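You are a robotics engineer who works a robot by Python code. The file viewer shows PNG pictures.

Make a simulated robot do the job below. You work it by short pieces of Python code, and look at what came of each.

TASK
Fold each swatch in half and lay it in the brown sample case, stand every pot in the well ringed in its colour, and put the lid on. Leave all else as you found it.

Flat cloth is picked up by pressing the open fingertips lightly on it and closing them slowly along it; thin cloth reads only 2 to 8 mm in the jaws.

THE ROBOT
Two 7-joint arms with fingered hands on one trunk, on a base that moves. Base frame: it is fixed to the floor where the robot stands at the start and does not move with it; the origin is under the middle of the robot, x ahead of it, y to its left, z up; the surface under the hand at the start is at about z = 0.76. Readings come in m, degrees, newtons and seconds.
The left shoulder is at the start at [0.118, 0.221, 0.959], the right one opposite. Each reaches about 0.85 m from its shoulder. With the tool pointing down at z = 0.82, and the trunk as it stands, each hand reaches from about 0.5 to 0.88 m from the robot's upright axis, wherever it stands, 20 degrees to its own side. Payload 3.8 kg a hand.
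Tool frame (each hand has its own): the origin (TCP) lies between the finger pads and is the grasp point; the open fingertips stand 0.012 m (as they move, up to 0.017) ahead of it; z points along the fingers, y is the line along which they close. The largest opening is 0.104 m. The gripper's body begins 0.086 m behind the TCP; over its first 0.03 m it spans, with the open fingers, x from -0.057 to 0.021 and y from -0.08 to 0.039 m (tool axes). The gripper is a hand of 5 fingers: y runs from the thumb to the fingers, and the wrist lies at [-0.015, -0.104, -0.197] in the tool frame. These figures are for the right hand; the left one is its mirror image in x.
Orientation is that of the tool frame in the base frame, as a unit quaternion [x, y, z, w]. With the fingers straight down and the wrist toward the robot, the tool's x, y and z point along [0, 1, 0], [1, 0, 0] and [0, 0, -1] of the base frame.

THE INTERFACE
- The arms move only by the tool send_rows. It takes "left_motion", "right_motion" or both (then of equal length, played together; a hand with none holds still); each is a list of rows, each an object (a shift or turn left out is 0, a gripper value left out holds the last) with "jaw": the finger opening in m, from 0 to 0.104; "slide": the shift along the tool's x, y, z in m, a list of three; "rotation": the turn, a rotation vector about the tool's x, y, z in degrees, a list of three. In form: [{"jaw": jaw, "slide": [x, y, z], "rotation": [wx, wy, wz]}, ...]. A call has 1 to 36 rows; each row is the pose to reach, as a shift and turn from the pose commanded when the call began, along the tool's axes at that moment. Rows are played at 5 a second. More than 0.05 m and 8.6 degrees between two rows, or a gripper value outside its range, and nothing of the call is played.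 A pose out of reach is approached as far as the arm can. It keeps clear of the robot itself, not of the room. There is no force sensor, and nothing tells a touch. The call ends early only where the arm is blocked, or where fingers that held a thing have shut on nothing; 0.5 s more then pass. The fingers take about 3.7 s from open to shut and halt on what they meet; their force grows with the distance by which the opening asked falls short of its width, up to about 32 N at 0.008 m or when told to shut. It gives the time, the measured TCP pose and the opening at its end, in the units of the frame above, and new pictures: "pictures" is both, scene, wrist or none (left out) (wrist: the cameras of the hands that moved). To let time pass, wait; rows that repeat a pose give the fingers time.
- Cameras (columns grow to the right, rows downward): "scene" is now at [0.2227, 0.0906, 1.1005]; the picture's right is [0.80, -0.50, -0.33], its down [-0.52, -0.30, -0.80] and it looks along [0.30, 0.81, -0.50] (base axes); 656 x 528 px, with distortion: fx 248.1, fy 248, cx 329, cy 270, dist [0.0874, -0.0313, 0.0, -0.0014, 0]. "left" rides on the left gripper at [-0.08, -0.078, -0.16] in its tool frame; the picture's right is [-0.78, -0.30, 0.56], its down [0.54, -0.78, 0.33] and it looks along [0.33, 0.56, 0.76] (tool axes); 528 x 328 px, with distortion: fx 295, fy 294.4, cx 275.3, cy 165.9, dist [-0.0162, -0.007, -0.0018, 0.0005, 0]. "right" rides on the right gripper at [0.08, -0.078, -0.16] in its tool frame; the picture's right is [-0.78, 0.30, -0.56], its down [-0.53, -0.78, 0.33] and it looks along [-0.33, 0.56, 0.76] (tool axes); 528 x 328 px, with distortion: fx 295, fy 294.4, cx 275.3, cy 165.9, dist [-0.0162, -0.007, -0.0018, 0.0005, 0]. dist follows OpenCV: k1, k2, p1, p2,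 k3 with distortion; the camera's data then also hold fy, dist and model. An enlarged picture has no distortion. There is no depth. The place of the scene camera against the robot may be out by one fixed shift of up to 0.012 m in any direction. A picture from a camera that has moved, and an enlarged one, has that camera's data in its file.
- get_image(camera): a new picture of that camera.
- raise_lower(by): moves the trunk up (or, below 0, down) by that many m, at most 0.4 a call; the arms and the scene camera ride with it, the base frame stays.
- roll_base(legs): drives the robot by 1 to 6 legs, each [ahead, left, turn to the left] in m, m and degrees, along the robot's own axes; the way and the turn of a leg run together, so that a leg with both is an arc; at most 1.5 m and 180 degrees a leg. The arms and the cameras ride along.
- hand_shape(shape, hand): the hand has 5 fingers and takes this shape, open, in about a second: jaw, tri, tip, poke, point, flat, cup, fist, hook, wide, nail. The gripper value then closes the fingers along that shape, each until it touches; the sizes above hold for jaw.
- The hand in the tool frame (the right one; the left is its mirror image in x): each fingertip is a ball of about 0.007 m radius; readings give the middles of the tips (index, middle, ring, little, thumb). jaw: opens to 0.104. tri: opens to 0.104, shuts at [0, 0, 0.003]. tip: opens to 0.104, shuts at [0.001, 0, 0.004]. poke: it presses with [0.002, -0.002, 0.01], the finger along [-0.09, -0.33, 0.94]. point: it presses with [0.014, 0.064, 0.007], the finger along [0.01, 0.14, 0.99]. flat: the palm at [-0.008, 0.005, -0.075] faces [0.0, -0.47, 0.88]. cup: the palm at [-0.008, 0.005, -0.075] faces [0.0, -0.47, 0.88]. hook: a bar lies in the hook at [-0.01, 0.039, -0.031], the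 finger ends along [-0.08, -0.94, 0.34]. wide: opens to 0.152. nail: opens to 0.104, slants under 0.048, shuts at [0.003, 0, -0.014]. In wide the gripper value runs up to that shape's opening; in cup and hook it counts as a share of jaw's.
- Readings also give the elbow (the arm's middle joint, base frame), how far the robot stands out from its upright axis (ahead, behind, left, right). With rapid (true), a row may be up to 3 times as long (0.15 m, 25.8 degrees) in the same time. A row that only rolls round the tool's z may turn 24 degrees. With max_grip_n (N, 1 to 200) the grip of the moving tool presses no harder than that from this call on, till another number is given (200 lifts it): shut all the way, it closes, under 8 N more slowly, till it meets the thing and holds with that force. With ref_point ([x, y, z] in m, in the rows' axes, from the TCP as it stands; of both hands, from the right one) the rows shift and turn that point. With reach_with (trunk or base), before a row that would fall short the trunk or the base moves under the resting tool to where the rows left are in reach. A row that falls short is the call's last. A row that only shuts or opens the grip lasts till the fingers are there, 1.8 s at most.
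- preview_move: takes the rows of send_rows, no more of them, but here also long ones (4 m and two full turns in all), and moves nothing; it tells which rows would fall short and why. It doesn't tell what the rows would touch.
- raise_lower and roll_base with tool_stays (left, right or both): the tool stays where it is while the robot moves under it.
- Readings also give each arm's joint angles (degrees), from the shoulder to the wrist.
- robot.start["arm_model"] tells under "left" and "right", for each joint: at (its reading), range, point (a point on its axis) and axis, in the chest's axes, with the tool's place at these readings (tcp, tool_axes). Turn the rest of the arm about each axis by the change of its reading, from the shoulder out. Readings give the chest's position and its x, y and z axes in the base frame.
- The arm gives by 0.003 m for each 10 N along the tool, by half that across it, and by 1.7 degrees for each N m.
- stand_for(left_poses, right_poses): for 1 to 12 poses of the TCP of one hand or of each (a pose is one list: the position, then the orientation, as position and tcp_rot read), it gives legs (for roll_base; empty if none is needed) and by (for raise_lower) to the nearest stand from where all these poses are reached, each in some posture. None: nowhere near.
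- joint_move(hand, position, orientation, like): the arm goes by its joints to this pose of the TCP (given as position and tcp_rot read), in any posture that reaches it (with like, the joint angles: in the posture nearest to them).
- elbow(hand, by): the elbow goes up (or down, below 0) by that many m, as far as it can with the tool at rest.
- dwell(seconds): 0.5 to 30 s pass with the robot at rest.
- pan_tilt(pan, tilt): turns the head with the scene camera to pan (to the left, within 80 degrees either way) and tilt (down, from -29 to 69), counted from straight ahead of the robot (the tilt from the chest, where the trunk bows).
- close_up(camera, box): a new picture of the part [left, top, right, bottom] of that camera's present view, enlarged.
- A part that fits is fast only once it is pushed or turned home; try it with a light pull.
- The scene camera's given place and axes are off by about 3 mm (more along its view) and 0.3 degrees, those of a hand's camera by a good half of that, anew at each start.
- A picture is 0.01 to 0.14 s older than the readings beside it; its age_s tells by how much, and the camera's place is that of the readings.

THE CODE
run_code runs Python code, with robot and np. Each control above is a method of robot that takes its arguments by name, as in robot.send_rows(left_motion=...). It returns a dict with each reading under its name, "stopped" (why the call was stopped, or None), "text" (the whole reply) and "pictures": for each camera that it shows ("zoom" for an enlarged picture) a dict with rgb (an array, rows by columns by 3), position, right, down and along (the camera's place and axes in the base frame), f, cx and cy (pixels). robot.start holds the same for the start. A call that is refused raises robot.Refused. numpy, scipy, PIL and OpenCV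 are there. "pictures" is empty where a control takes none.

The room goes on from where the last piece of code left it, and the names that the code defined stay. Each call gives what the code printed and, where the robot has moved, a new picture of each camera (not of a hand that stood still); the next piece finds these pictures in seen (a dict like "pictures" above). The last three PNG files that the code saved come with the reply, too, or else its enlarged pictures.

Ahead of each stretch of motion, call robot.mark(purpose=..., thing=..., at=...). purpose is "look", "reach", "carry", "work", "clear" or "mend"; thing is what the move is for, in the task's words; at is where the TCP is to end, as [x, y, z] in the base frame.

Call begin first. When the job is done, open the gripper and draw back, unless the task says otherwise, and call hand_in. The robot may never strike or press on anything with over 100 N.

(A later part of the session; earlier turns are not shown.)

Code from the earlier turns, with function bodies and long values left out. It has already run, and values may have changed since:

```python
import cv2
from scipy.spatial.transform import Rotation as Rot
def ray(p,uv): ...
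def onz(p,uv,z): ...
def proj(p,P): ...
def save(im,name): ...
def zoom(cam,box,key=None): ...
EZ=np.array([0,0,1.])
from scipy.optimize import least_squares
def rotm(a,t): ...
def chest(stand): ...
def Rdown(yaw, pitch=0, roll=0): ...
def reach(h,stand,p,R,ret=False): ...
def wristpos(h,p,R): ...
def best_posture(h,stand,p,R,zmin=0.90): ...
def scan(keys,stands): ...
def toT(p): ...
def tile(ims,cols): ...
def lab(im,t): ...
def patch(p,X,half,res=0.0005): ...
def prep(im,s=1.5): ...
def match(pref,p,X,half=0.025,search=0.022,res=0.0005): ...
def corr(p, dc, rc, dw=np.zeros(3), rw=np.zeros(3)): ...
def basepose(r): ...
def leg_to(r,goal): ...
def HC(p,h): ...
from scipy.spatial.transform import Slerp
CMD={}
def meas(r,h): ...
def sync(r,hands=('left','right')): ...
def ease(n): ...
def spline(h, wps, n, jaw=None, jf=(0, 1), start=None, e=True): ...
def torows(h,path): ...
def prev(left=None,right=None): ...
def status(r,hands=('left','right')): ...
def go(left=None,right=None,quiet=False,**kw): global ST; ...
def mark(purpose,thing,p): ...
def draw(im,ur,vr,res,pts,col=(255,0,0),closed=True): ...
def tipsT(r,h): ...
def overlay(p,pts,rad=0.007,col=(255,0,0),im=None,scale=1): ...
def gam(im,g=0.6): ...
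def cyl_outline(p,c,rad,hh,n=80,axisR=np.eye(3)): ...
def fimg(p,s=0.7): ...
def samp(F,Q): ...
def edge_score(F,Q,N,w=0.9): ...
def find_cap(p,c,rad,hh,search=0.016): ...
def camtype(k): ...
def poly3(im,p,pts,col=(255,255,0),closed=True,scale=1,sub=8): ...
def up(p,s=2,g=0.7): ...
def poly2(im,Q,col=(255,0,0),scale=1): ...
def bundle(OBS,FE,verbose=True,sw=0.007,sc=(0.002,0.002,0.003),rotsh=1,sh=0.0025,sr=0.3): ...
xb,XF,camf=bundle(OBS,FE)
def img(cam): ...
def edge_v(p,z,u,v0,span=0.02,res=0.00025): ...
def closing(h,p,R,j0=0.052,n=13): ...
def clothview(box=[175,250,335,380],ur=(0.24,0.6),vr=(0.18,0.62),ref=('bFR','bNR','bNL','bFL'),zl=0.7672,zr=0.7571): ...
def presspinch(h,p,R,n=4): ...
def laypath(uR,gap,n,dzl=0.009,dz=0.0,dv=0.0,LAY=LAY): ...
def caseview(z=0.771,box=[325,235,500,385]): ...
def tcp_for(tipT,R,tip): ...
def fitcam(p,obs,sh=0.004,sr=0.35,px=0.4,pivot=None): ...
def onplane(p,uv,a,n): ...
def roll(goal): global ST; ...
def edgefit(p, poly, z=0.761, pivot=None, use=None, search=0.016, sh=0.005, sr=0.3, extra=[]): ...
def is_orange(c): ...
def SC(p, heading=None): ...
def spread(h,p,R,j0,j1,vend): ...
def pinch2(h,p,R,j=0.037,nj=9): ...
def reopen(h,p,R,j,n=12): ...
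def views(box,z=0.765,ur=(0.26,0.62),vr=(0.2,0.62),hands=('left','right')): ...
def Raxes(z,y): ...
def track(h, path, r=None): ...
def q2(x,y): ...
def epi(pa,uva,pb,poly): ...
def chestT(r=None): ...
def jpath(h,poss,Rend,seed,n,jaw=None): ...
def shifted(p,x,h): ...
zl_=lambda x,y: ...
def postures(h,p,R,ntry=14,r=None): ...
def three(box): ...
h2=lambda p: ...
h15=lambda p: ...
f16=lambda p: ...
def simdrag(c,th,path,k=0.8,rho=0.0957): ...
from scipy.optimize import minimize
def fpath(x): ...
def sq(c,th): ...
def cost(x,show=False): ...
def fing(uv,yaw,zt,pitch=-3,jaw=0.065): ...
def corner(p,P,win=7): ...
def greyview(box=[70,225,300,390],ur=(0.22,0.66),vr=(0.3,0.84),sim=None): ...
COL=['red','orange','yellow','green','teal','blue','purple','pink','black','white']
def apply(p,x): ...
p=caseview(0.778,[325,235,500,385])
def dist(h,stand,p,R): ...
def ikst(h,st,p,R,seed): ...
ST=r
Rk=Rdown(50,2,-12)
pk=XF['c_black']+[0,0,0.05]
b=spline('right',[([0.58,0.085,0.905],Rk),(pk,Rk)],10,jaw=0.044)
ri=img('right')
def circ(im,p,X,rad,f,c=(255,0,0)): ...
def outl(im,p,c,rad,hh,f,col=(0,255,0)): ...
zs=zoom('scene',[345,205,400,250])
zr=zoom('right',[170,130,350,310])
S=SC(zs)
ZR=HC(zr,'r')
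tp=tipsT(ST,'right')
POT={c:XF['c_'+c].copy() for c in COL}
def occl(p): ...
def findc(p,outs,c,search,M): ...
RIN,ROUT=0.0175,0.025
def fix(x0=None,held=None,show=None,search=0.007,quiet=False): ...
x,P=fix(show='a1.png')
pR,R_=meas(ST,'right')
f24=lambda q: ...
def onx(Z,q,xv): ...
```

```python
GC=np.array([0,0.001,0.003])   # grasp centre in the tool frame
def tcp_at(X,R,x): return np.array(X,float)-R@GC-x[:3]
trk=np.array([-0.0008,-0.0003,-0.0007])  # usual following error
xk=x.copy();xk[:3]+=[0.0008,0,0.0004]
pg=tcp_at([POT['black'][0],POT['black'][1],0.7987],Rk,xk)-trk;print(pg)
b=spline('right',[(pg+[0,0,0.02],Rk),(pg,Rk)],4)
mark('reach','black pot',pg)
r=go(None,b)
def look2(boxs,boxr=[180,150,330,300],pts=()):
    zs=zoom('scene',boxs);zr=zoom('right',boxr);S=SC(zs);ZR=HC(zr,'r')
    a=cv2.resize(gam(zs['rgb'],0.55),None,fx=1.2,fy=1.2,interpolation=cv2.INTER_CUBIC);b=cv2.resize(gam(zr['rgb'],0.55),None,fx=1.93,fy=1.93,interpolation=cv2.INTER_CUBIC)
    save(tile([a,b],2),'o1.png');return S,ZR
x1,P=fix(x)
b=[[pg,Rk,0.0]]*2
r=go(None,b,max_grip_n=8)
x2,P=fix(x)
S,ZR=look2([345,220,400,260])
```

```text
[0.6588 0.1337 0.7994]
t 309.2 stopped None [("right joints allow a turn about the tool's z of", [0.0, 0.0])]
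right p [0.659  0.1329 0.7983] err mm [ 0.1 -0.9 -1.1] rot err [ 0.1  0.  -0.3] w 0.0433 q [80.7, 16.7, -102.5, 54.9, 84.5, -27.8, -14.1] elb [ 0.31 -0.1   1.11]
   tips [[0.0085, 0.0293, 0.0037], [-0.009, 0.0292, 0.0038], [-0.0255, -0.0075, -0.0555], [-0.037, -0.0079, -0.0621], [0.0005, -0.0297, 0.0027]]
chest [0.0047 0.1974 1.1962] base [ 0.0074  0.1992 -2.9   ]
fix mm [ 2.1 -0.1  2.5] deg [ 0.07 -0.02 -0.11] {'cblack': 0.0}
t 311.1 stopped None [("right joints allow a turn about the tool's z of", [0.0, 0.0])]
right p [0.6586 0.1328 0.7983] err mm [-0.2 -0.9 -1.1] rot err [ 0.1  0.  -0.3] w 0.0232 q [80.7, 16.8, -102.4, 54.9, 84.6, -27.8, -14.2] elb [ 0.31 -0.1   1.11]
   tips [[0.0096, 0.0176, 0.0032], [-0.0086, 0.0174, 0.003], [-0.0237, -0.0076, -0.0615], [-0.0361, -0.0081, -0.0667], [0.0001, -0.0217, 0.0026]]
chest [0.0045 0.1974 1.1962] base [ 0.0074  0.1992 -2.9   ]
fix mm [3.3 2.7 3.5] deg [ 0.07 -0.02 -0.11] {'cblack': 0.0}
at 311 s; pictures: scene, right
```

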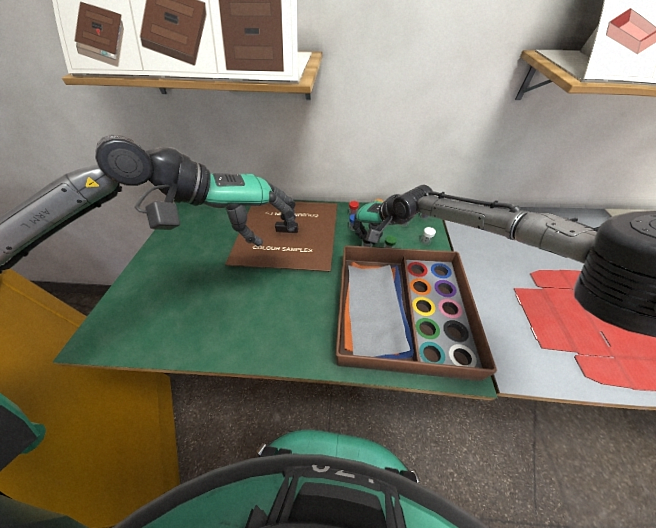

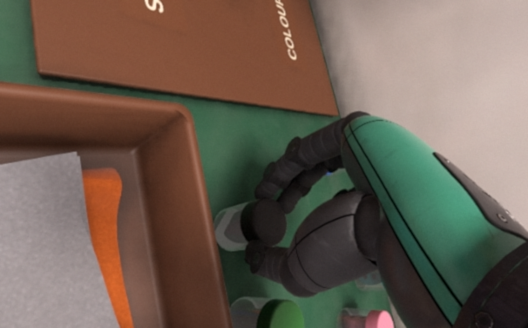

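View /workdir/runs/start0/o1.png

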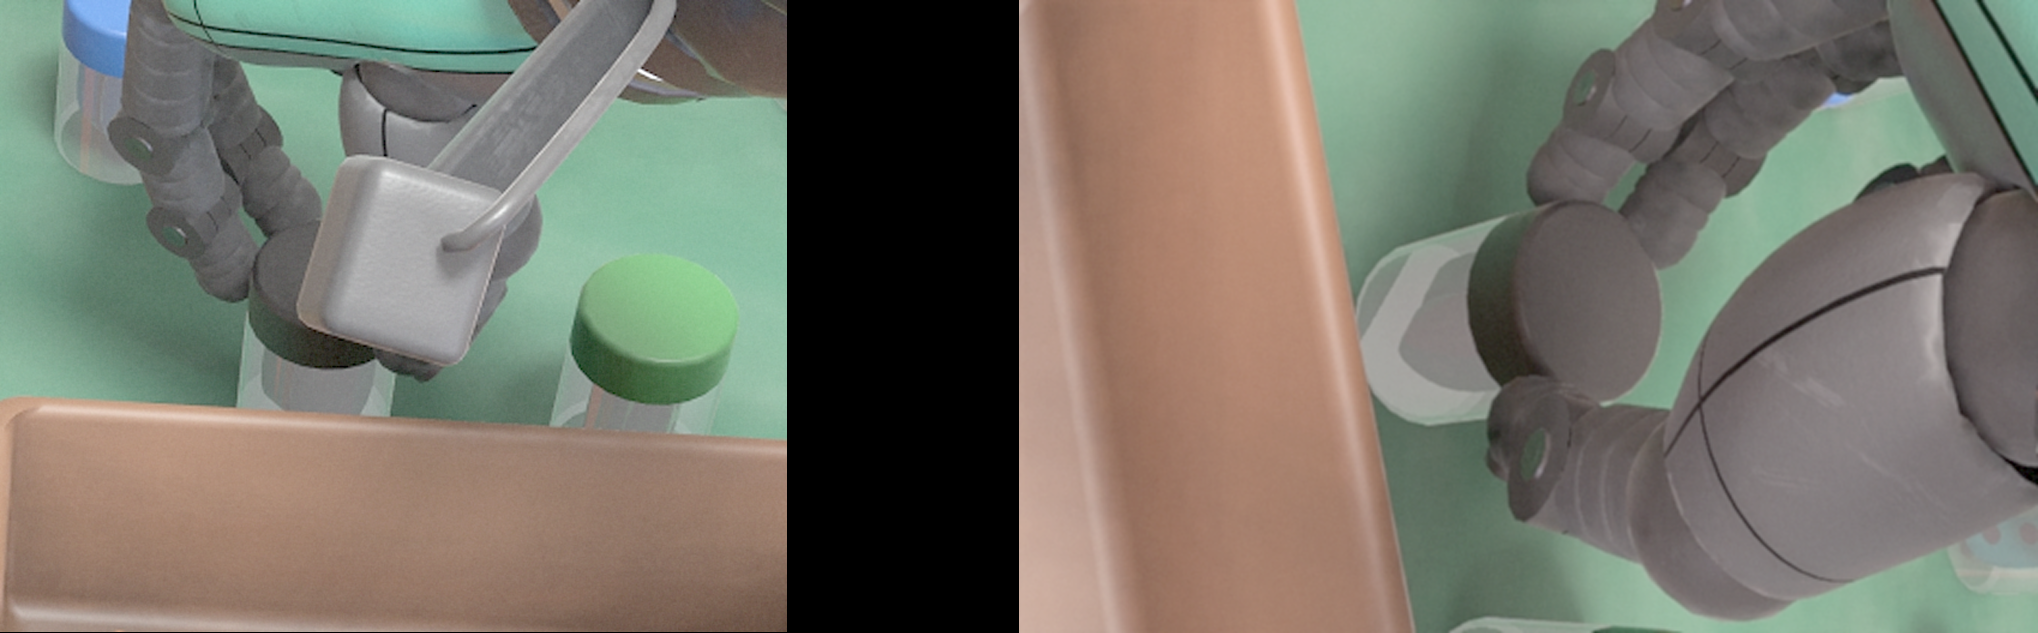

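```python
def spheres(w):
    yt=w/2+0.007;d=0.044-w;out=[]
    ch=[]
    for xs in (0.009,-0.009): ch.append([(xs,yt,0.0037,0.0075),(xs,0.034-0.40*d,-0.013,0.0095),(xs,0.040-0.25*d,-0.036,0.0105),(xs,0.03,-0.075,0.012)])
    ch.append([(0,-yt-0.0005,0.0027,0.008),(0,-0.041+0.36*d,-0.017,0.0115),(0,-0.044+0.2*d,-0.04,0.013),(0,-0.035,-0.07,0.02)])
    for c in ch:
        c=np.array(c)
        for a,b in zip(c[:-1],c[1:]): out+=[a+(b-a)*t for t in (0,0.33,0.66)]
    out+=[(0,-yt-0.005,0.004,0.005),(-0.027,0.025,-0.037,0.0105),(-0.044,0.022,-0.042,0.0105)]
    return np.array(out)
BOX=[((0.301,0.306),(-0.098,0.202),0.82),((0.600,0.606),(-0.098,0.202),0.82),((0.301,0.606),(-0.098,-0.093),0.82),((0.301,0.606),(0.196,0.202),0.82),((0.306,0.6),(0.032,0.039),0.80),((0.868,1.0),(-1,1),2.0)]
def clear(p,R,w,caps):
    Sx=spheres(w);X=p+Sx[:,:3]@R.T;rr=Sx[:,3];best=(1,'')
    for i,(ur,vr,zt) in enumerate(BOX):
        d=np.linalg.norm(np.c_[np.maximum(np.maximum(ur[0]-X[:,0],X[:,0]-ur[1]),0),np.maximum(np.maximum(vr[0]-X[:,1],X[:,1]-vr[1]),0),np.maximum(X[:,2]-zt,0)],axis=1)-rr
        best=min(best,(d.min(),'box%d'%i))
    for nm,c in caps.items():
        d=np.hypot(np.maximum(np.linalg.norm(X[:,:2]-c[:2],axis=1)-0.0157,0),np.maximum(X[:,2]-c[2]-0.0056,0))-rr
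        best=min(best,(d.min(),nm))
    return best
GC=np.array([0.0005,-0.001,0.003])
def plan(order,pitch=2,roll=-12,drop=0.003):
    caps={c:XF['c_'+c].copy() for c in COL}
    for c in order:
        X=caps.pop(c);s=''
        for y in range(-30,121,15):
            R=Rdown(y,pitch,roll);s+='%4d'%round(1000*clear(np.r_[X[:2],0.7987]-R@GC,R,0.044,caps)[0])
        W=np.r_[XF['w_'+c][:2],0.805];s+='  |'
        for y in range(-60,136,15):
            R=Rdown(y,pitch,roll);s+='%4d'%round(1000*clear(W+[0,0,0.0007+drop]-R@GC,R,0.034,caps)[0])
        print('%7s'%c,s);caps[c]=W
print('       ',''.join('%4d'%y for y in range(-30,121,15)),' |'+''.join('%4d'%y for y in range(-60,136,15)))
plan(['black','green','white']);print()
plan(['black','green','white','blue','yellow','pink','red','orange','purple','teal'],10,-10)
```

```text
-30 -15   0  15  30  45  60  75  90 105 120  | -60 -45 -30 -15   0  15  30  45  60  75  90 105 120 135
  black   11   6   3   3   6  11  15   9   7   9  16  |  -3   0   4  10  16  17   8   1  -4  -8  -9  -9  -6  -3
  green    4  -1  -3  -3  -1   5  12  21  25  17   9  |   5   9  13  18  16  11   6   3   1   1   2   4   4   5
  white   47  41  38  36  37  38  40  44  50  54  50  |  -3   0  -4  -7  -9  -8  -6  -3  -4  -7  -9  -9  -6  -4

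  black    6   1  -2  -2   1   7  11   4   1   5  13  |  -1   1   5  10  16  15   5  -4  -9 -10 -10 -10 -10  -7
  green    0  -5  -8  -7  -5   1   9  19  28  20  13  |   3   6  10  16  18  12   8   6   5   4   1   2   7   8
  white   41  35  31  31  34  41  42  45  50  55  55  |  -1  -3  -9 -10 -10 -10 -10  -7  -9 -10 -10 -10 -10  -7
   blue   14  12  14  14  14  18  25  32  30  25  26  |   0  -1  -3  -3  -2  -1  -1  -2  -9 -10 -10 -10 -10  -6
 yellow   10   5   4   6   5   6  11   9   4   4   9  |   3   6   8   2  -1   0   4   6   5   4   5   7   7   8
   pink   21  14   8   6   9   8   9  13  20  15  12  |   0   2   6   2  -2  -1   4  -3  -9 -10 -10 -10 -10  -7
    red    7   7  10  11  14   9   6   6   8  13  16  |   3  -1  -3  -3  -2  -1  -1   2   5   4   1   1   5  -3
 orange   -7  -7  -4  -3   0  -5  -8  -8  -8  -7   0  |   3   5   9   2  -1   0   5   6   4   4   5   6   7   8
 purple    8   8  11  12  14   9   7   6   9  13  20  |   0   2   6   3   0   1   5  -2  -9 -10 -10 -10 -10  -6
   teal   -7  -7  -4  -3   0  -5  -8  -8  -6  -1   5  |   3  -4 -10 -10 -10 -10 -10  -8  -1   4   1   2   2  -2
at 311 s; pictures: none, as the robot has not moved
```

```python
def carry(c,Rg,Rw,x,n=15,zh=0.885,hover=0.032,via=None):
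    p0=CMD['right'][0];W=np.r_[XF['w_'+c][:2],0.8057+hover];p1=tcp_at(W,Rw,x)-trk
    d=p1-p0;d[2]=0;L_=np.linalg.norm(d);sl=Slerp([0,1],Rot.from_matrix([Rg,Rw]))
    def rz(t): 
        y0=np.arctan2(Rg[1,1],Rg[0,1]);y1=np.arctan2(Rw[1,1],Rw[0,1]);return rotm(EZ,(y1-y0)*t)@Rg
    wp=[(p0+[0,0,0.035],Rg),(np.r_[(p0+d*min(0.035/L_,0.25))[:2],zh-0.008],rz(0.12)),(np.r_[(p0+d*0.5)[:2],zh+0.004],rz(0.5)),(np.r_[(p0+d*(1-min(0.03/L_,0.2)))[:2],zh-0.012],rz(0.92)),(p1,Rw)]
    return spline('right',wp,n)
Rw=Rdown(15,2,-12);b=carry('black',Rk,Rw,x,16)
prev(None,b);track('right',b)
for a_ in b: print(a_[0].round(3),end=' ')
```

```text
every row is in reach
right fingertips at the last pose, as now bent (base frame): [[0.411, 0.035, 0.833], [0.418, 0.019, 0.838], [0.394, 0.006, 0.903], [0.398, -0.004, 0.911], [0.379, 0.01, 0.835]]
   right 3 [  91.   27. -105.   74.   76.  -34.    4.] elb [ 0.3  -0.14  1.16] wr [0.54 0.06 1.07] 0.0001
   right 7 [  95.   48. -108.  106.   50.  -43.   37.] elb [ 0.24 -0.23  1.18] wr [0.44 0.01 1.08] 0.0
   right 11 [  93.   69. -110.  129.   34.  -53.   54.] elb [ 0.15 -0.29  1.18] wr [ 0.33 -0.04  1.07] 0.0
   right 15 [  86.   77. -115.  134.   20.  -54.   63.] elb [ 0.11 -0.31  1.17] wr [ 0.28 -0.06  1.03] 0.0
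[0.659 0.134 0.815] [0.659 0.134 0.832] [0.654 0.13  0.853] [0.638 0.118 0.873] [0.62  0.105 0.88 ] [0.597 0.089 0.884] [0.571 0.07  0.887] [0.543 0.049 0.889] [0.517 0.03  0.889] [0.49  0.011 0.887] [ 0.465 -0.008  0.884] [ 0.443 -0.024  0.88 ] [ 0.425 -0.037  0.875] [ 0.411 -0.047  0.867] [ 0.402 -0.054  0.852] [ 0.395 -0.059  0.839]
at 311 s; pictures: scene
```

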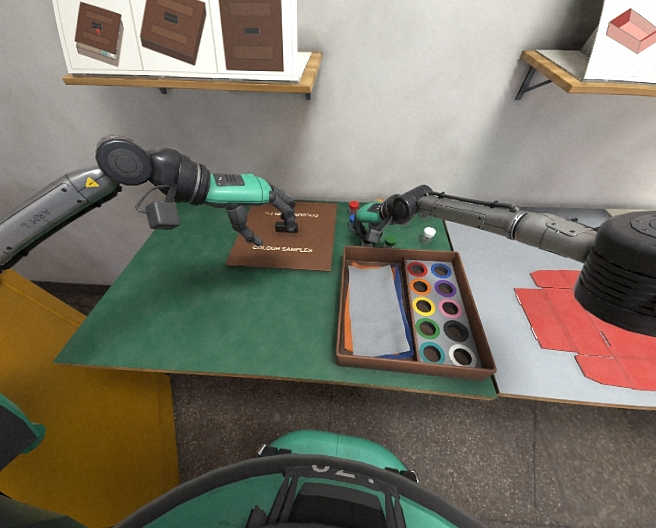

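```python
mark('carry','black pot',b[-1][0]-[0,0,0.03])
r=go(None,b)
xw,P=fix(x,held='black',show='a1.png')
zs=zoom('scene',[415,270,520,370]);zr=zoom('right',[150,150,320,310]);S=SC(zs);ZR=HC(zr,'r')
save(cv2.resize(gam(zs['rgb'],0.6),None,fx=1.4,fy=1.4,interpolation=cv2.INTER_CUBIC),'a0.png');save(cv2.resize(gam(zr['rgb'],0.6),None,fx=2.2,fy=2.2,interpolation=cv2.INTER_CUBIC),'a2.png')
```

```text
t 314.8 stopped None [("right joints allow a turn about the tool's z of", [110.0, -230.0])]
right p [ 0.394  -0.0591  0.8377] err mm [-0.8 -0.4 -1.3] rot err [ 0.3 -0.   0.1] w 0.0209 q [82.5, 77.6, -111.0, 134.2, 19.6, -53.8, 62.4] elb [ 0.1  -0.31  1.16]
   tips [[0.0084, 0.0179, 0.0047], [-0.0075, 0.018, 0.0043], [-0.025, -0.0046, -0.0646], [-0.0374, -0.0049, -0.0712], [0.0003, -0.0215, 0.0032]]
chest [0.0044 0.1972 1.196 ] base [ 0.0074  0.1992 -2.9   ]
fix mm [ 5.7 -1.7 -1.5] deg [-0.11 -1.08  0.23] {'wred': 0.1, 'worange': 0.7, 'wyellow': 0.6, 'wgreen': 0.1, 'wteal': 0.4, 'wblue': 0.1, 'cpurple': 3.7, 'wpurple': 0.2, 'cpink': 3.6, 'cwhite': 3.2, 'wwhite': 2.2}
at 315 s; pictures: scene, right, a1.png, a0.png, a2.png
```

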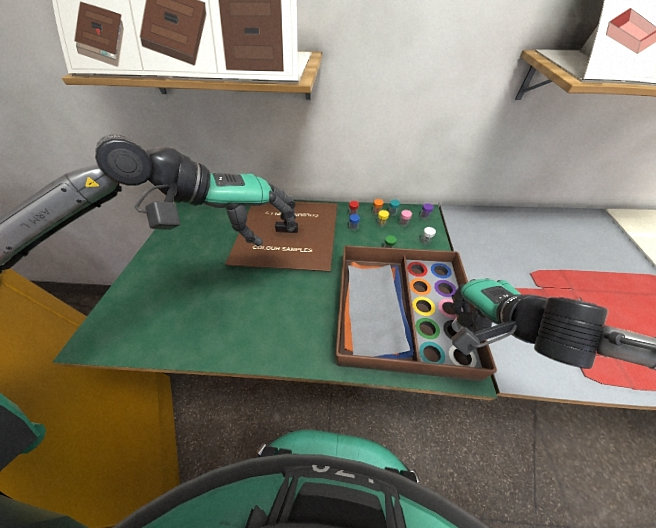

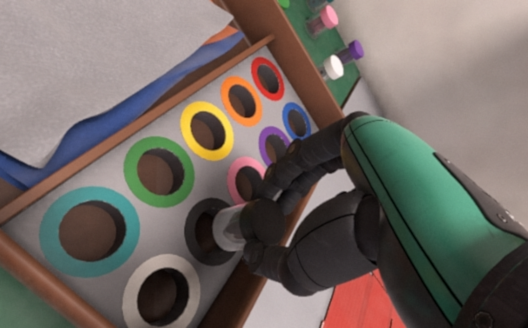

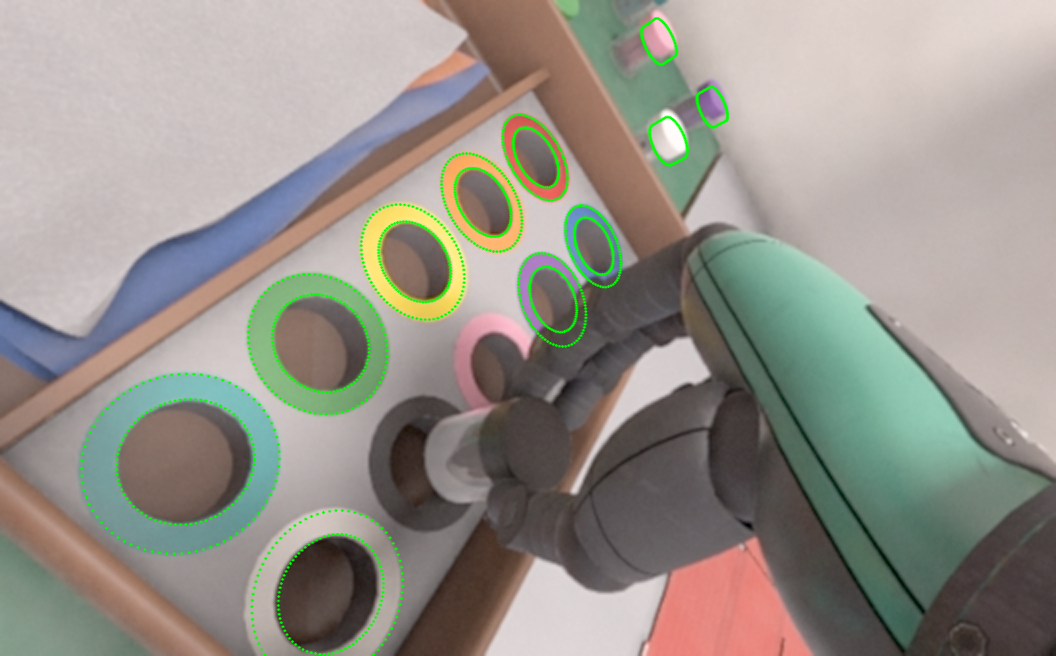

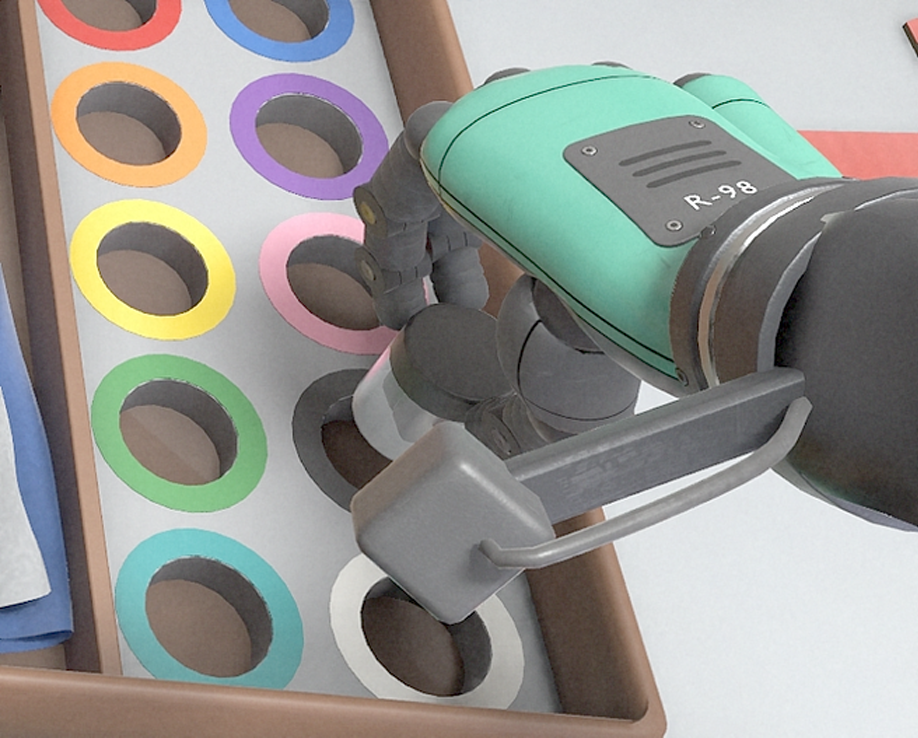

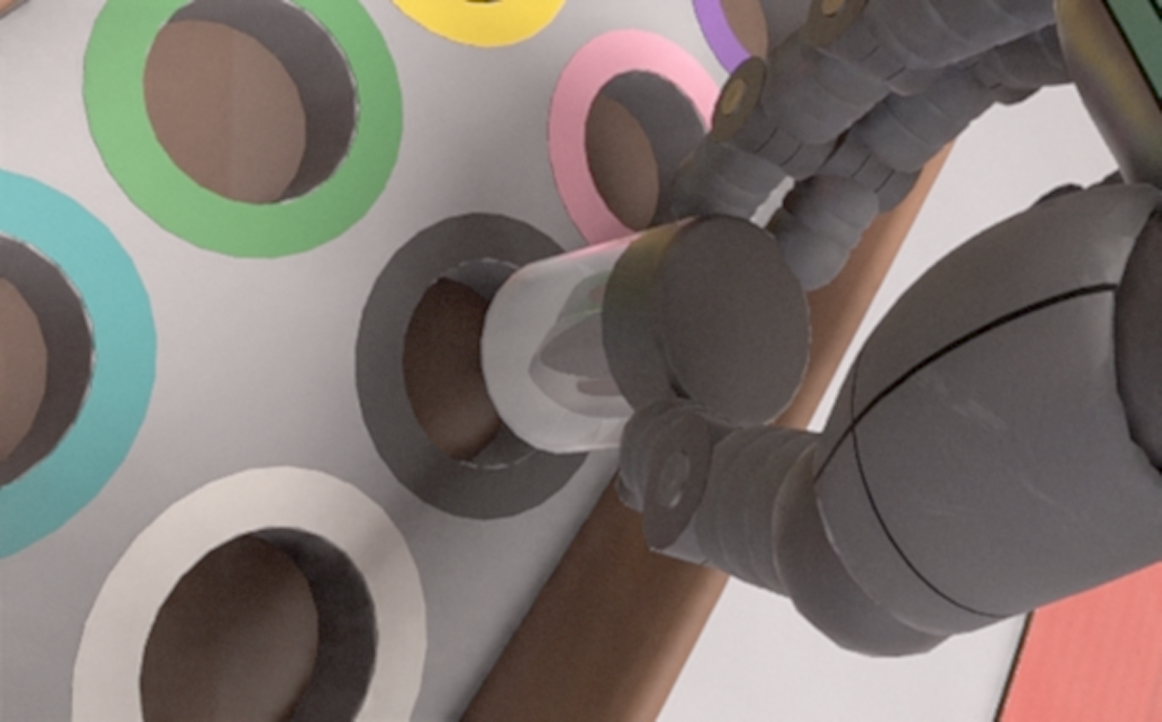

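```python
IDX={c:(i%5,i//5) for i,c in enumerate(COL)}
def wgrid(g,c):
    i,j=IDX[c];a=np.array([(2-i)*g[2],(0.5-j)*g[3]]);cs,sn=np.cos(g[4]),np.sin(g[4]);return np.array([g[0]+cs*a[0]-sn*a[1],g[1]+sn*a[0]+cs*a[1],g[5]])
def edgepts(p,c,rad,M=None,n=48,rng_=3.0,hh=0.0,thr=12):
    # subpixel edge points near a circle's picture
    F=fimg(p);t=np.linspace(0,2*np.pi,n,endpoint=False);Q=proj(p,c+rad*np.c_[np.cos(t),np.sin(t),0*t])
    tg=np.roll(Q,-1,0)-np.roll(Q,1,0);N=np.c_[tg[:,1],-tg[:,0]];N/=np.linalg.norm(N,axis=1,keepdims=True)
    s=np.arange(-rng_,rng_+0.01,0.2);G=np.linalg.norm(samp(F,Q[:,None]+(s[None,:,None]+0.8)*N[:,None])-samp(F,Q[:,None]+(s[None,:,None]-0.8)*N[:,None]),axis=-1)
    k=G.argmax(1);E=Q+s[k][:,None]*N;H,W=F.shape[:2]
    ok=(G.max(1)>thr)&(k>0)&(k<len(s)-1)&(E[:,0]>3)&(E[:,0]<W-4)&(E[:,1]>3)&(E[:,1]<H-4)
    if M is not None: Ei=np.clip(E.round().astype(int),0,[W-1,H-1]);ok&=M[Ei[:,1],Ei[:,0]]==0
    return E[ok]
Pc=p  # scene picture of the empty wells
raw=HC(img('right'),'r');pv=meas(ST,'right')[0];M=occl(raw);cv2.fillPoly(M,[np.array([(208,203),(275,185),(285,260),(208,256)],np.int32)],1)
cam=lambda x:corr(raw,np.zeros(3),np.zeros(3),x[:3]+np.cross(x[3:],raw['position']-pv),x[3:])
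ES={(c,k):edgepts(Pc,XF['w_'+c],r_,None,rng_=4) for c in COL for k,r_ in enumerate((RIN,ROUT))}
EH={(c,k):edgepts(cam(xw),XF['w_'+c],r_,M,rng_=3.5) for c in COL for k,r_ in enumerate((RIN,ROUT))}
far=[]
for c in ('purple','pink','white'):
    f=findc(cam(xw),[cyl_outline(cam(xw),POT[c],0.0157,0.0112)],POT[c],0.012,M);far.append((POT[c],f[0]));print(c,f)
def resid(z,parts=False):
    g=z[:6];rr=z[6:8];x=z[8:14];P=cam(x);out=[]
    for E,Pp,sg in ((ES,Pc,0.0006),(EH,P,0.0005)):
        o=[]
        for (c,k),e in E.items():
            if len(e): w=wgrid(g,c);o.append((np.linalg.norm(onz(Pp,e,w[2])-w,axis=1)-rr[k])/sg)
        out.append(np.concatenate(o))
    out.append(((proj(P,[f[0] for f in far])-np.array([f[1] for f in far]))/0.25).ravel())
    out.append(np.r_[(x[:3]-[0.002,0,0.0025])/0.0015,x[3:]/np.radians(0.2),(g[5]-0.7847)/0.0007])
    return out if parts else np.concatenate(out)
z0=np.r_[0.452,-0.029,0.0567,0.06,0.003,0.7847,RIN,ROUT,xw]
so=least_squares(resid,z0,x_scale=0.001,loss='soft_l1');z=so.x
print('grid',z[:4].round(4),np.degrees(z[4]).round(2),z[5:8].round(4),'x',(z[8:11]*1000).round(1),np.degrees(z[11:]).round(2));print([np.round(np.median(np.abs(o)),2) for o in resid(z,True)],resid(z,True)[2].round(1))
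for c in COL: print(c,((wgrid(z,c)-XF['w_'+c])*1000).round(1))
```

```text
purple (array([355.7368,  49.3991]), np.float64(6.104596138000488), np.float64(1.0))
pink (array([329.0204,  16.9152]), np.float64(7.021324157714844), np.float64(0.925))
white (array([333.7756,  66.9894]), np.float64(9.602975845336914), np.float64(1.0))
grid [ 0.4517 -0.0313  0.057   0.0601] -0.34 [0.7845 0.0172 0.0259] x [ 3.9 -3.3  1.2] [ 0.02 -0.4  -0.22]
[np.float64(0.35), np.float64(0.27), np.float64(0.59), np.float64(1.09)] [ 0.7  0.9 -0.5  0.  -1.   0.3]
red [-0.3 -3.2 -0.2]
orange [ 0.8 -3.  -0.2]
yellow [ 0.6 -2.5 -0.2]
green [-0.  -1.9 -0.2]
teal [-1.2 -1.3 -0.2]
blue [-0.8 -3.6 -0.2]
purple [-0.8 -3.3 -0.2]
pink [ 0.4 -2.5 -0.2]
black [-0.8 -1.5 -0.2]
white [-2.3 -1.3 -0.2]
at 315 s; pictures: none, as the robot has not moved
```

```python
GRID=z[:6].copy();RIN,ROUT=z[6],z[7]
for c in COL: XF['w_'+c]=wgrid(GRID,c)
xw=z[8:14].copy()
def tocam(p,x):
    P0=HC(p,'r');pv=meas(ST,'right')[0];return corr(P0,np.zeros(3),np.zeros(3),x[:3]+np.cross(x[3:],P0['position']-pv),x[3:])
RB_,HB=0.0149,0.038
def potfit(x,c0,show='a2.png',free=True):
    zr=zoom('right',[185,175,305,275]);Z=tocam(zr,x);F=fimg(Z,1.2);raw=tocam(img('right'),x)
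    def model(s):
        A=Rot.from_rotvec([s[3],s[4],0]).as_matrix();c=c0+s[:3];b=c-A[:,2]*HB
        Q1,N1=cyl_outline(Z,c,0.0157,0.0112,90,A);Q2,N2=cyl_outline(Z,(c+b)/2,RB_,HB,140,A)
        qc,qb=proj(Z,c)[0],proj(Z,b)[0];ax=(qb-qc)/np.linalg.norm(qb-qc);k2=(Q2-qc)@ax>0.55*np.linalg.norm(qb-qc)
        return Q1,N1,Q2[k2],N2[k2],c,b
    def vis(Q):
        q=proj(raw,Z['position']+ray(Z,Q)*0.2);return ~((q[:,1]>238)&(q[:,0]>241))&~((q[:,1]<206)&(q[:,0]>255))
    def sc(s):
        Q1,N1,Q2,N2,c,b=model(s*SCL);v1,v2=vis(Q1),vis(Q2)
        return -(edge_score(F,Q1[v1],N1[v1],1.6)+edge_score(F,Q2[v2],N2[v2],1.6))+0.02*(s[2]/0.7)**2+0.002*(s[3]**2+s[4]**2)
    SCL=np.array([0.001,0.001,0.001,0.02,0.02]);best=None
    G=[np.array([a,b,0,0,0.]) for a in np.arange(-4,4.1,1) for b in np.arange(-4,4.1,1)];G.sort(key=sc)
    for s0 in G[:3]:
        for tl in ((0,0),(2,0),(-2,0),(0,2),(0,-2)):
            s1=s0+np.r_[0,0,0,tl];o=minimize(sc,s1,method='Nelder-Mead',options=dict(xatol=0.03,fatol=1e-3,initial_simplex=s1+np.r_[np.zeros((1,5)),np.eye(5)*0.6]))
            if best is None or o.fun<best.fun: best=o
    Q1,N1,Q2,N2,c,b=model(best.x*SCL)
    if show:
        im=cv2.resize(gam(Z['rgb'],0.6),None,fx=1.8,fy=1.8,interpolation=cv2.INTER_CUBIC)
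        for q in np.r_[Q1[vis(Q1)],Q2[vis(Q2)]]*1.8+0.4: cv2.circle(im,(int(q[0]*16),int(q[1]*16)),14,(0,255,0),-1,cv2.LINE_AA,4)
        save(im,show)
    print('pot shift mm',best.x[:3].round(1),'tilt deg',np.degrees(best.x[3:]*0.02).round(1),'score',round(-best.fun,1))
    return c,b
pR,R_=meas(ST,'right');c0=pR+xw[:3]+R_@GC
c_,b_=potfit(xw,c0);print('cap',c_,'foot',b_,'foot-well mm',((b_-XF['w_black'])*1000).round(1),'cap-well',((c_-XF['w_black'])*1000).round(1),'cap in tool',((c_-pR-xw[:3])@R_).round(4))
```

```text
pot shift mm [ 0.1 -0.8 -1. ] tilt deg [-0.6 -1.6] score 14.1
cap [ 0.3971 -0.0636  0.8348] foot [ 0.3982 -0.0639  0.7968] foot-well mm [ 3.7 -2.9 12.3] cap-well [ 2.6 -2.5 50.3] cap in tool [-0.0001 -0.0012  0.0041]
at 315 s; pictures: a2.png
```

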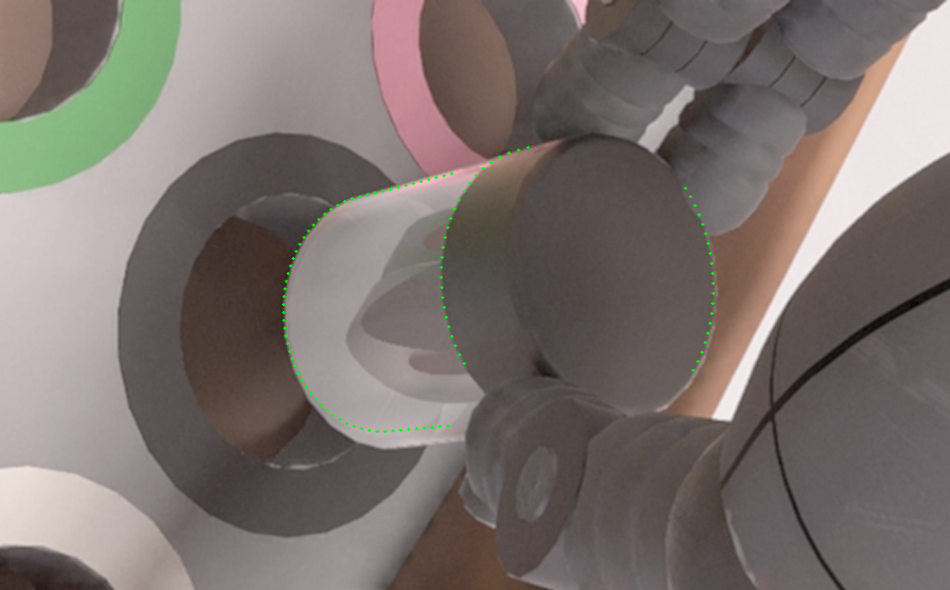

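```python
for RB_ in (0.0154,0.0160,0.0157):
    c_,b_=potfit(xw,c0);print(RB_,'foot-well mm',((b_-XF['w_black'])*1000).round(1),'cap-well',((c_-XF['w_black'])*1000).round(1),'cap in tool',((c_-pR-xw[:3])@R_).round(4))
```

```text
pot shift mm [-1.6  0.5  1.7] tilt deg [-2.5 -1.4] score 15.2
0.0154 foot-well mm [ 1.9 -2.9 15.1] cap-well [ 0.9 -1.2 53.1] cap in tool [ 0.001  -0.0024  0.0011]
pot shift mm [ 0.7 -1.4 -1.8] tilt deg [-2.7 -1.7] score 16.8
0.016 foot-well mm [ 4.3 -4.9 11.5] cap-well [ 3.2 -3.  49.5] cap in tool [-0.0006 -0.0008  0.0051]
pot shift mm [-1.  -0.2  0.6] tilt deg [-2.5 -1.9] score 16.3
0.0157 foot-well mm [ 2.8 -3.6 14. ] cap-well [ 1.5 -1.9 51.9] cap in tool [ 0.0004 -0.002   0.0023]
at 315 s; pictures: a2.png
```

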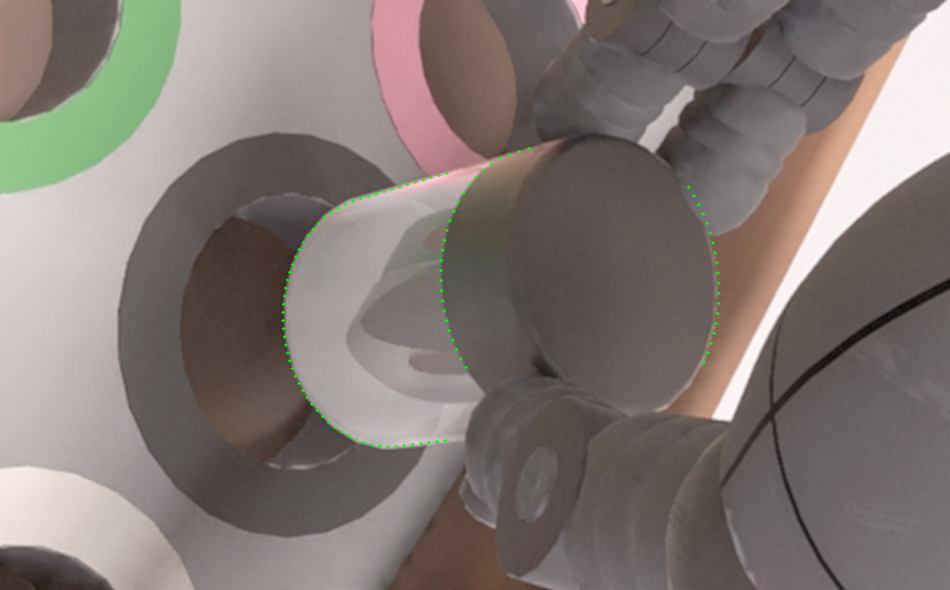

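```python
RB_=0.0158;c_,b_=potfit(xw,c0,show=None)
def aimpot(c,c_,b_,x,h,straighten=1.0):
    pR,R_=meas(ST,'right');ax=(c_-b_)/np.linalg.norm(c_-b_);rv=np.cross(ax,EZ)*straighten
    Q=Rot.from_rotvec(rv).as_matrix();foot=Q@(b_-pR-x[:3]);err=pR-CMD['right'][0]
    return XF['w_'+c]+[0,0,h]-foot-x[:3]-err,Q@CMD['right'][1]
p1,R1=aimpot('black',c_,b_,xw,0.002);print(p1)
mark('carry','black pot',p1-[0,0,0.017])
r=go(None,spline('right',[(p1+[0,0,0.005],R1),(p1,R1)],3))
xw2,P=fix(xw,held='black',search=0.003)
pR,R_=meas(ST,'right');c_,b_=potfit(xw2,pR+xw2[:3]+R_@np.array([0.0002,-0.0017,0.003]))
print('foot-well mm',((b_-XF['w_black'])*1000).round(1),'cap-well',((c_-XF['w_black'])*1000).round(1))
```

```text
pot shift mm [-1.  -0.3  0.5] tilt deg [-2.6 -2.1] score 16.4
[ 0.3933 -0.0569  0.8271]
t 315.8 stopped None [("right joints allow a turn about the tool's z of", [110.0, -220.0])]
right p [ 0.3925 -0.0572  0.8263] err mm [-0.8 -0.3 -0.8] rot err [0.2 0.  0. ] w 0.0214 q [81.7, 77.3, -110.9, 132.1, 22.4, -50.4, 62.0] elb [ 0.1  -0.31  1.16]
   tips [[0.009, 0.0183, 0.004], [-0.0075, 0.018, 0.0043], [-0.025, -0.0046, -0.0646], [-0.0374, -0.0049, -0.0712], [0.0003, -0.0215, 0.0032]]
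chest [0.0046 0.1974 1.196 ] base [ 0.0074  0.1992 -2.9   ]
fix mm [ 4.  -3.2  1. ] deg [-0.1  -0.38 -0.2 ] {'wred': 0.1, 'worange': 0.1, 'wyellow': 0.1, 'wgreen': 0.1, 'wteal': 0.1, 'wblue': 0.2, 'cpurple': 0.3, 'cpink': 0.1, 'cwhite': 0.3, 'wwhite': 0.1}
pot shift mm [-0.3  0.1  0.6] tilt deg [ 1.2 -0.1] score 16.2
foot-well mm [0.2 0.9 2.4] cap-well [ 0.2  0.1 40.4]
at 316 s; pictures: scene, right, a2.png
```

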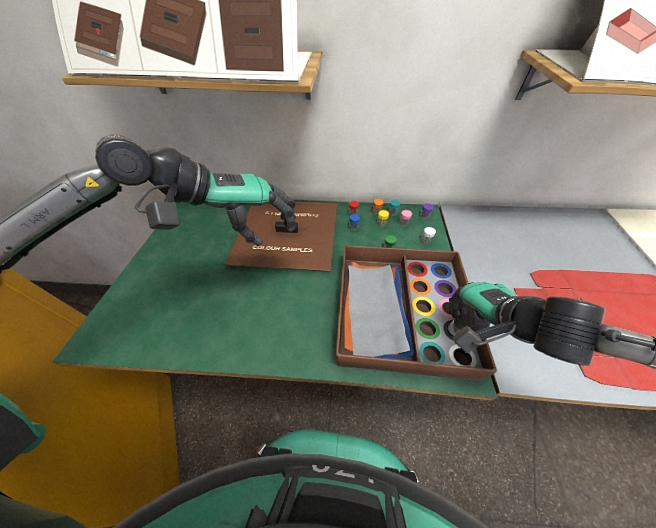

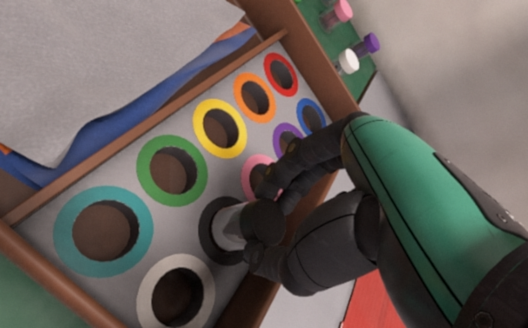

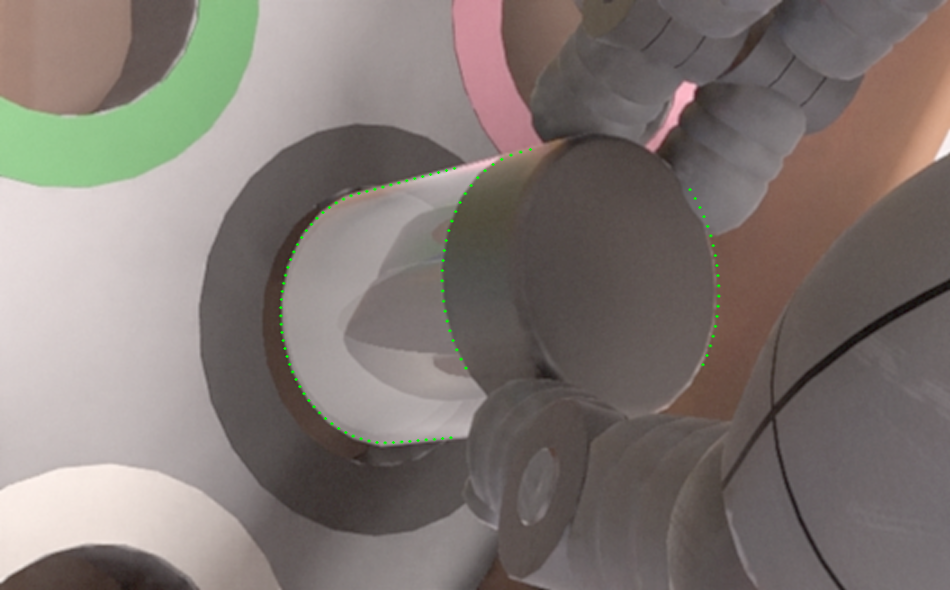

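```python
p2=p1+[0,-0.0006,-0.018]
r=go(None,spline('right',[(p2,R1)],3))
xw2,P=fix(xw2,held='black',search=0.003)
pR,R_=meas(ST,'right');print(((pR+xw2[:3]+R_@np.array([0.0002,-0.0017,0.0025])-XF['w_black'])*1000).round(1))
zr=zoom('right',[185,175,305,275]);save(cv2.resize(gam(zr['rgb'],0.6),None,fx=1.8,fy=1.8,interpolation=cv2.INTER_CUBIC),'a2.png')
```

```text
t 316.8 stopped None [("right joints allow a turn about the tool's z of", [110.0, -220.0])]
right p [ 0.3923 -0.0579  0.8074] err mm [-1.  -0.4 -1.7] rot err [0.2 0.  0. ] w 0.0216 q [82.5, 75.5, -114.8, 129.9, 18.8, -48.8, 65.4] elb [ 0.11 -0.31  1.16]
   tips [[0.009, 0.0183, 0.004], [-0.0075, 0.018, 0.0043], [-0.025, -0.0046, -0.0646], [-0.0374, -0.0049, -0.0712], [0.0001, -0.0226, 0.0036]]
chest [0.0046 0.1972 1.1951] base [ 0.0074  0.1992 -2.9   ]
fix mm [ 4.1 -3.   1.3] deg [-0.12 -0.33 -0.26] {'wred': 0.0, 'worange': 0.0, 'wyellow': 0.1, 'wgreen': 0.2, 'wteal': 0.0, 'wblue': 0.3, 'cpurple': 0.2, 'cwhite': 0.2, 'wwhite': 0.0}
[ 0.3 -0.4 21.7]
at 317 s; pictures: scene, right, a2.png
```

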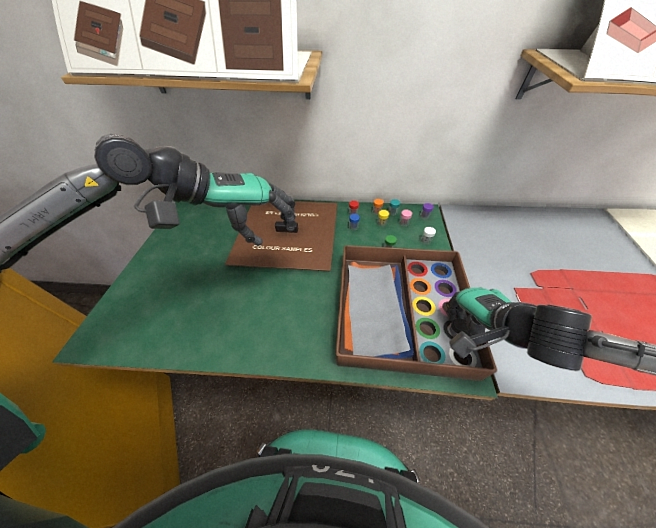

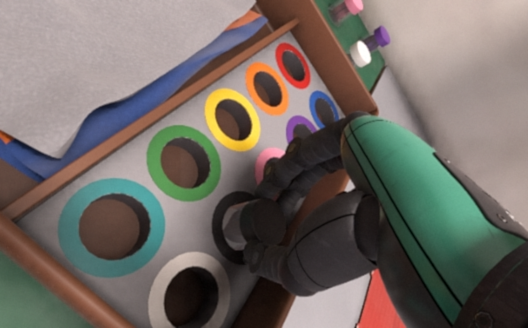

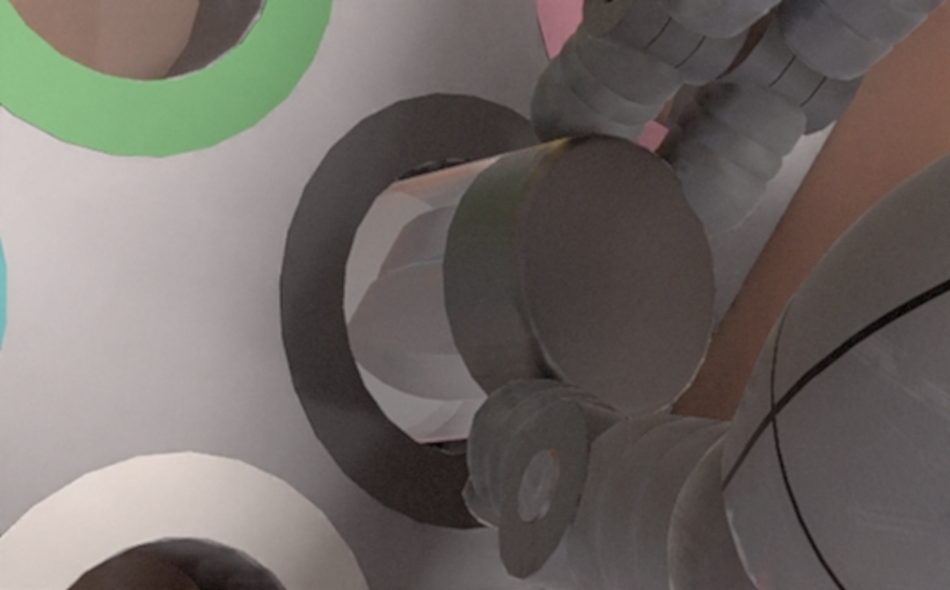

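```python
GC=np.array([0.0003,-0.0018,0.003]);XP=np.r_[0.0021,-0.0002,0.0025,0,0,0];XW=xw2.copy()
def rz_between(Ra,Rb,t): return Slerp([0,1],Rot.from_matrix([Ra,Rb]))(t).as_matrix()
def leave_to(c,Rn,x,n=14,wopen=0.035,zh=0.875,hov=0.028,jaw=0.044):
    p0,R0=CMD['right'][:2];p1=tcp_at(np.r_[POT[c][:2],0.7985+hov],Rn,x)-trk;d=p1-p0;d[2]=0;L_=np.linalg.norm(d)
    first=[[p0,R0,wopen]]
    wp=[(p0+[0,0,0.022],R0),(np.r_[(p0+d*min(0.035/L_,0.25))[:2],zh-0.015],rz_between(R0,Rn,0.1)),(np.r_[(p0+d*0.5)[:2],zh],rz_between(R0,Rn,0.5)),(np.r_[(p0+d*(1-min(0.03/L_,0.2)))[:2],zh-0.013],rz_between(R0,Rn,0.92)),(p1,Rn)]
    return first+spline('right',wp,n,jaw=jaw,jf=(0.25,0.7),start=first[0])
def pathclear(b,skip=(),w=None):
    caps={k:v for k,v in POT.items() if k not in skip};pts=[CMD['right']]+b;out=[]
    for a0,a1 in zip(pts[:-1],pts[1:]):
        out.append(min(clear(a0[0]+(a1[0]-a0[0])*t+trk+[0,0,0.002],a1[1],max(a1[2],0.023) if w is None else w,caps) for t in (0.33,0.66,1)))
    print('clear mm',[(round(o[0]*1000),o[1]) if o[0]<0.012 else round(o[0]*1000) for o in out])
POT['black']=np.r_[XF['w_black'][:2],0.8045]
Rk=Rdown(60,2,-12);b=leave_to('green',Rk,XP);prev(None,b);pathclear(b)
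mark('clear','black pot',b[1][0]);r=go(None,b[:1],quiet=True)
mark('reach','green pot',b[-1][0]-[0,0,0.028]);r=go(None,b[1:])
x,P=fix(XP,show='a1.png')
```

```text
every row is in reach
right fingertips at the last pose, as now bent (base frame): [[0.626, 0.214, 0.821], [0.642, 0.209, 0.825], [0.636, 0.184, 0.895], [0.646, 0.18, 0.903], [0.622, 0.173, 0.823]]
clear mm [(1, 'black'), (2, 'black'), (12, 'black'), 25, 38, 47, 62, 65, 54, 43, 38, 34, 29, 24, 17]
t 321.8 stopped None [("right joints allow a turn about the tool's z of", [0.0, -30.0])]
right p [0.6534 0.0666 0.8265] err mm [-1.2 -0.8 -1.3] rot err [ 0.1  0.3 -0.3] w 0.0398 q [82.1, 27.1, -98.4, 58.6, 105.2, -33.4, -45.2] elb [ 0.29 -0.15  1.12]
   tips [[0.0087, 0.0287, 0.0049], [-0.0081, 0.0292, 0.0037], [-0.0249, -0.0074, -0.0552], [-0.0355, -0.0076, -0.0618], [0.0001, -0.0291, 0.003]]
chest [0.0044 0.197  1.1959] base [ 0.0074  0.1992 -2.9   ]
fix mm [ 1.4 -0.3  3.7] deg [ 0.13 -0.1  -0.47] {'cgreen': 0.1, 'cblue': 0.1}
at 322 s; pictures: scene, right, a1.png
```

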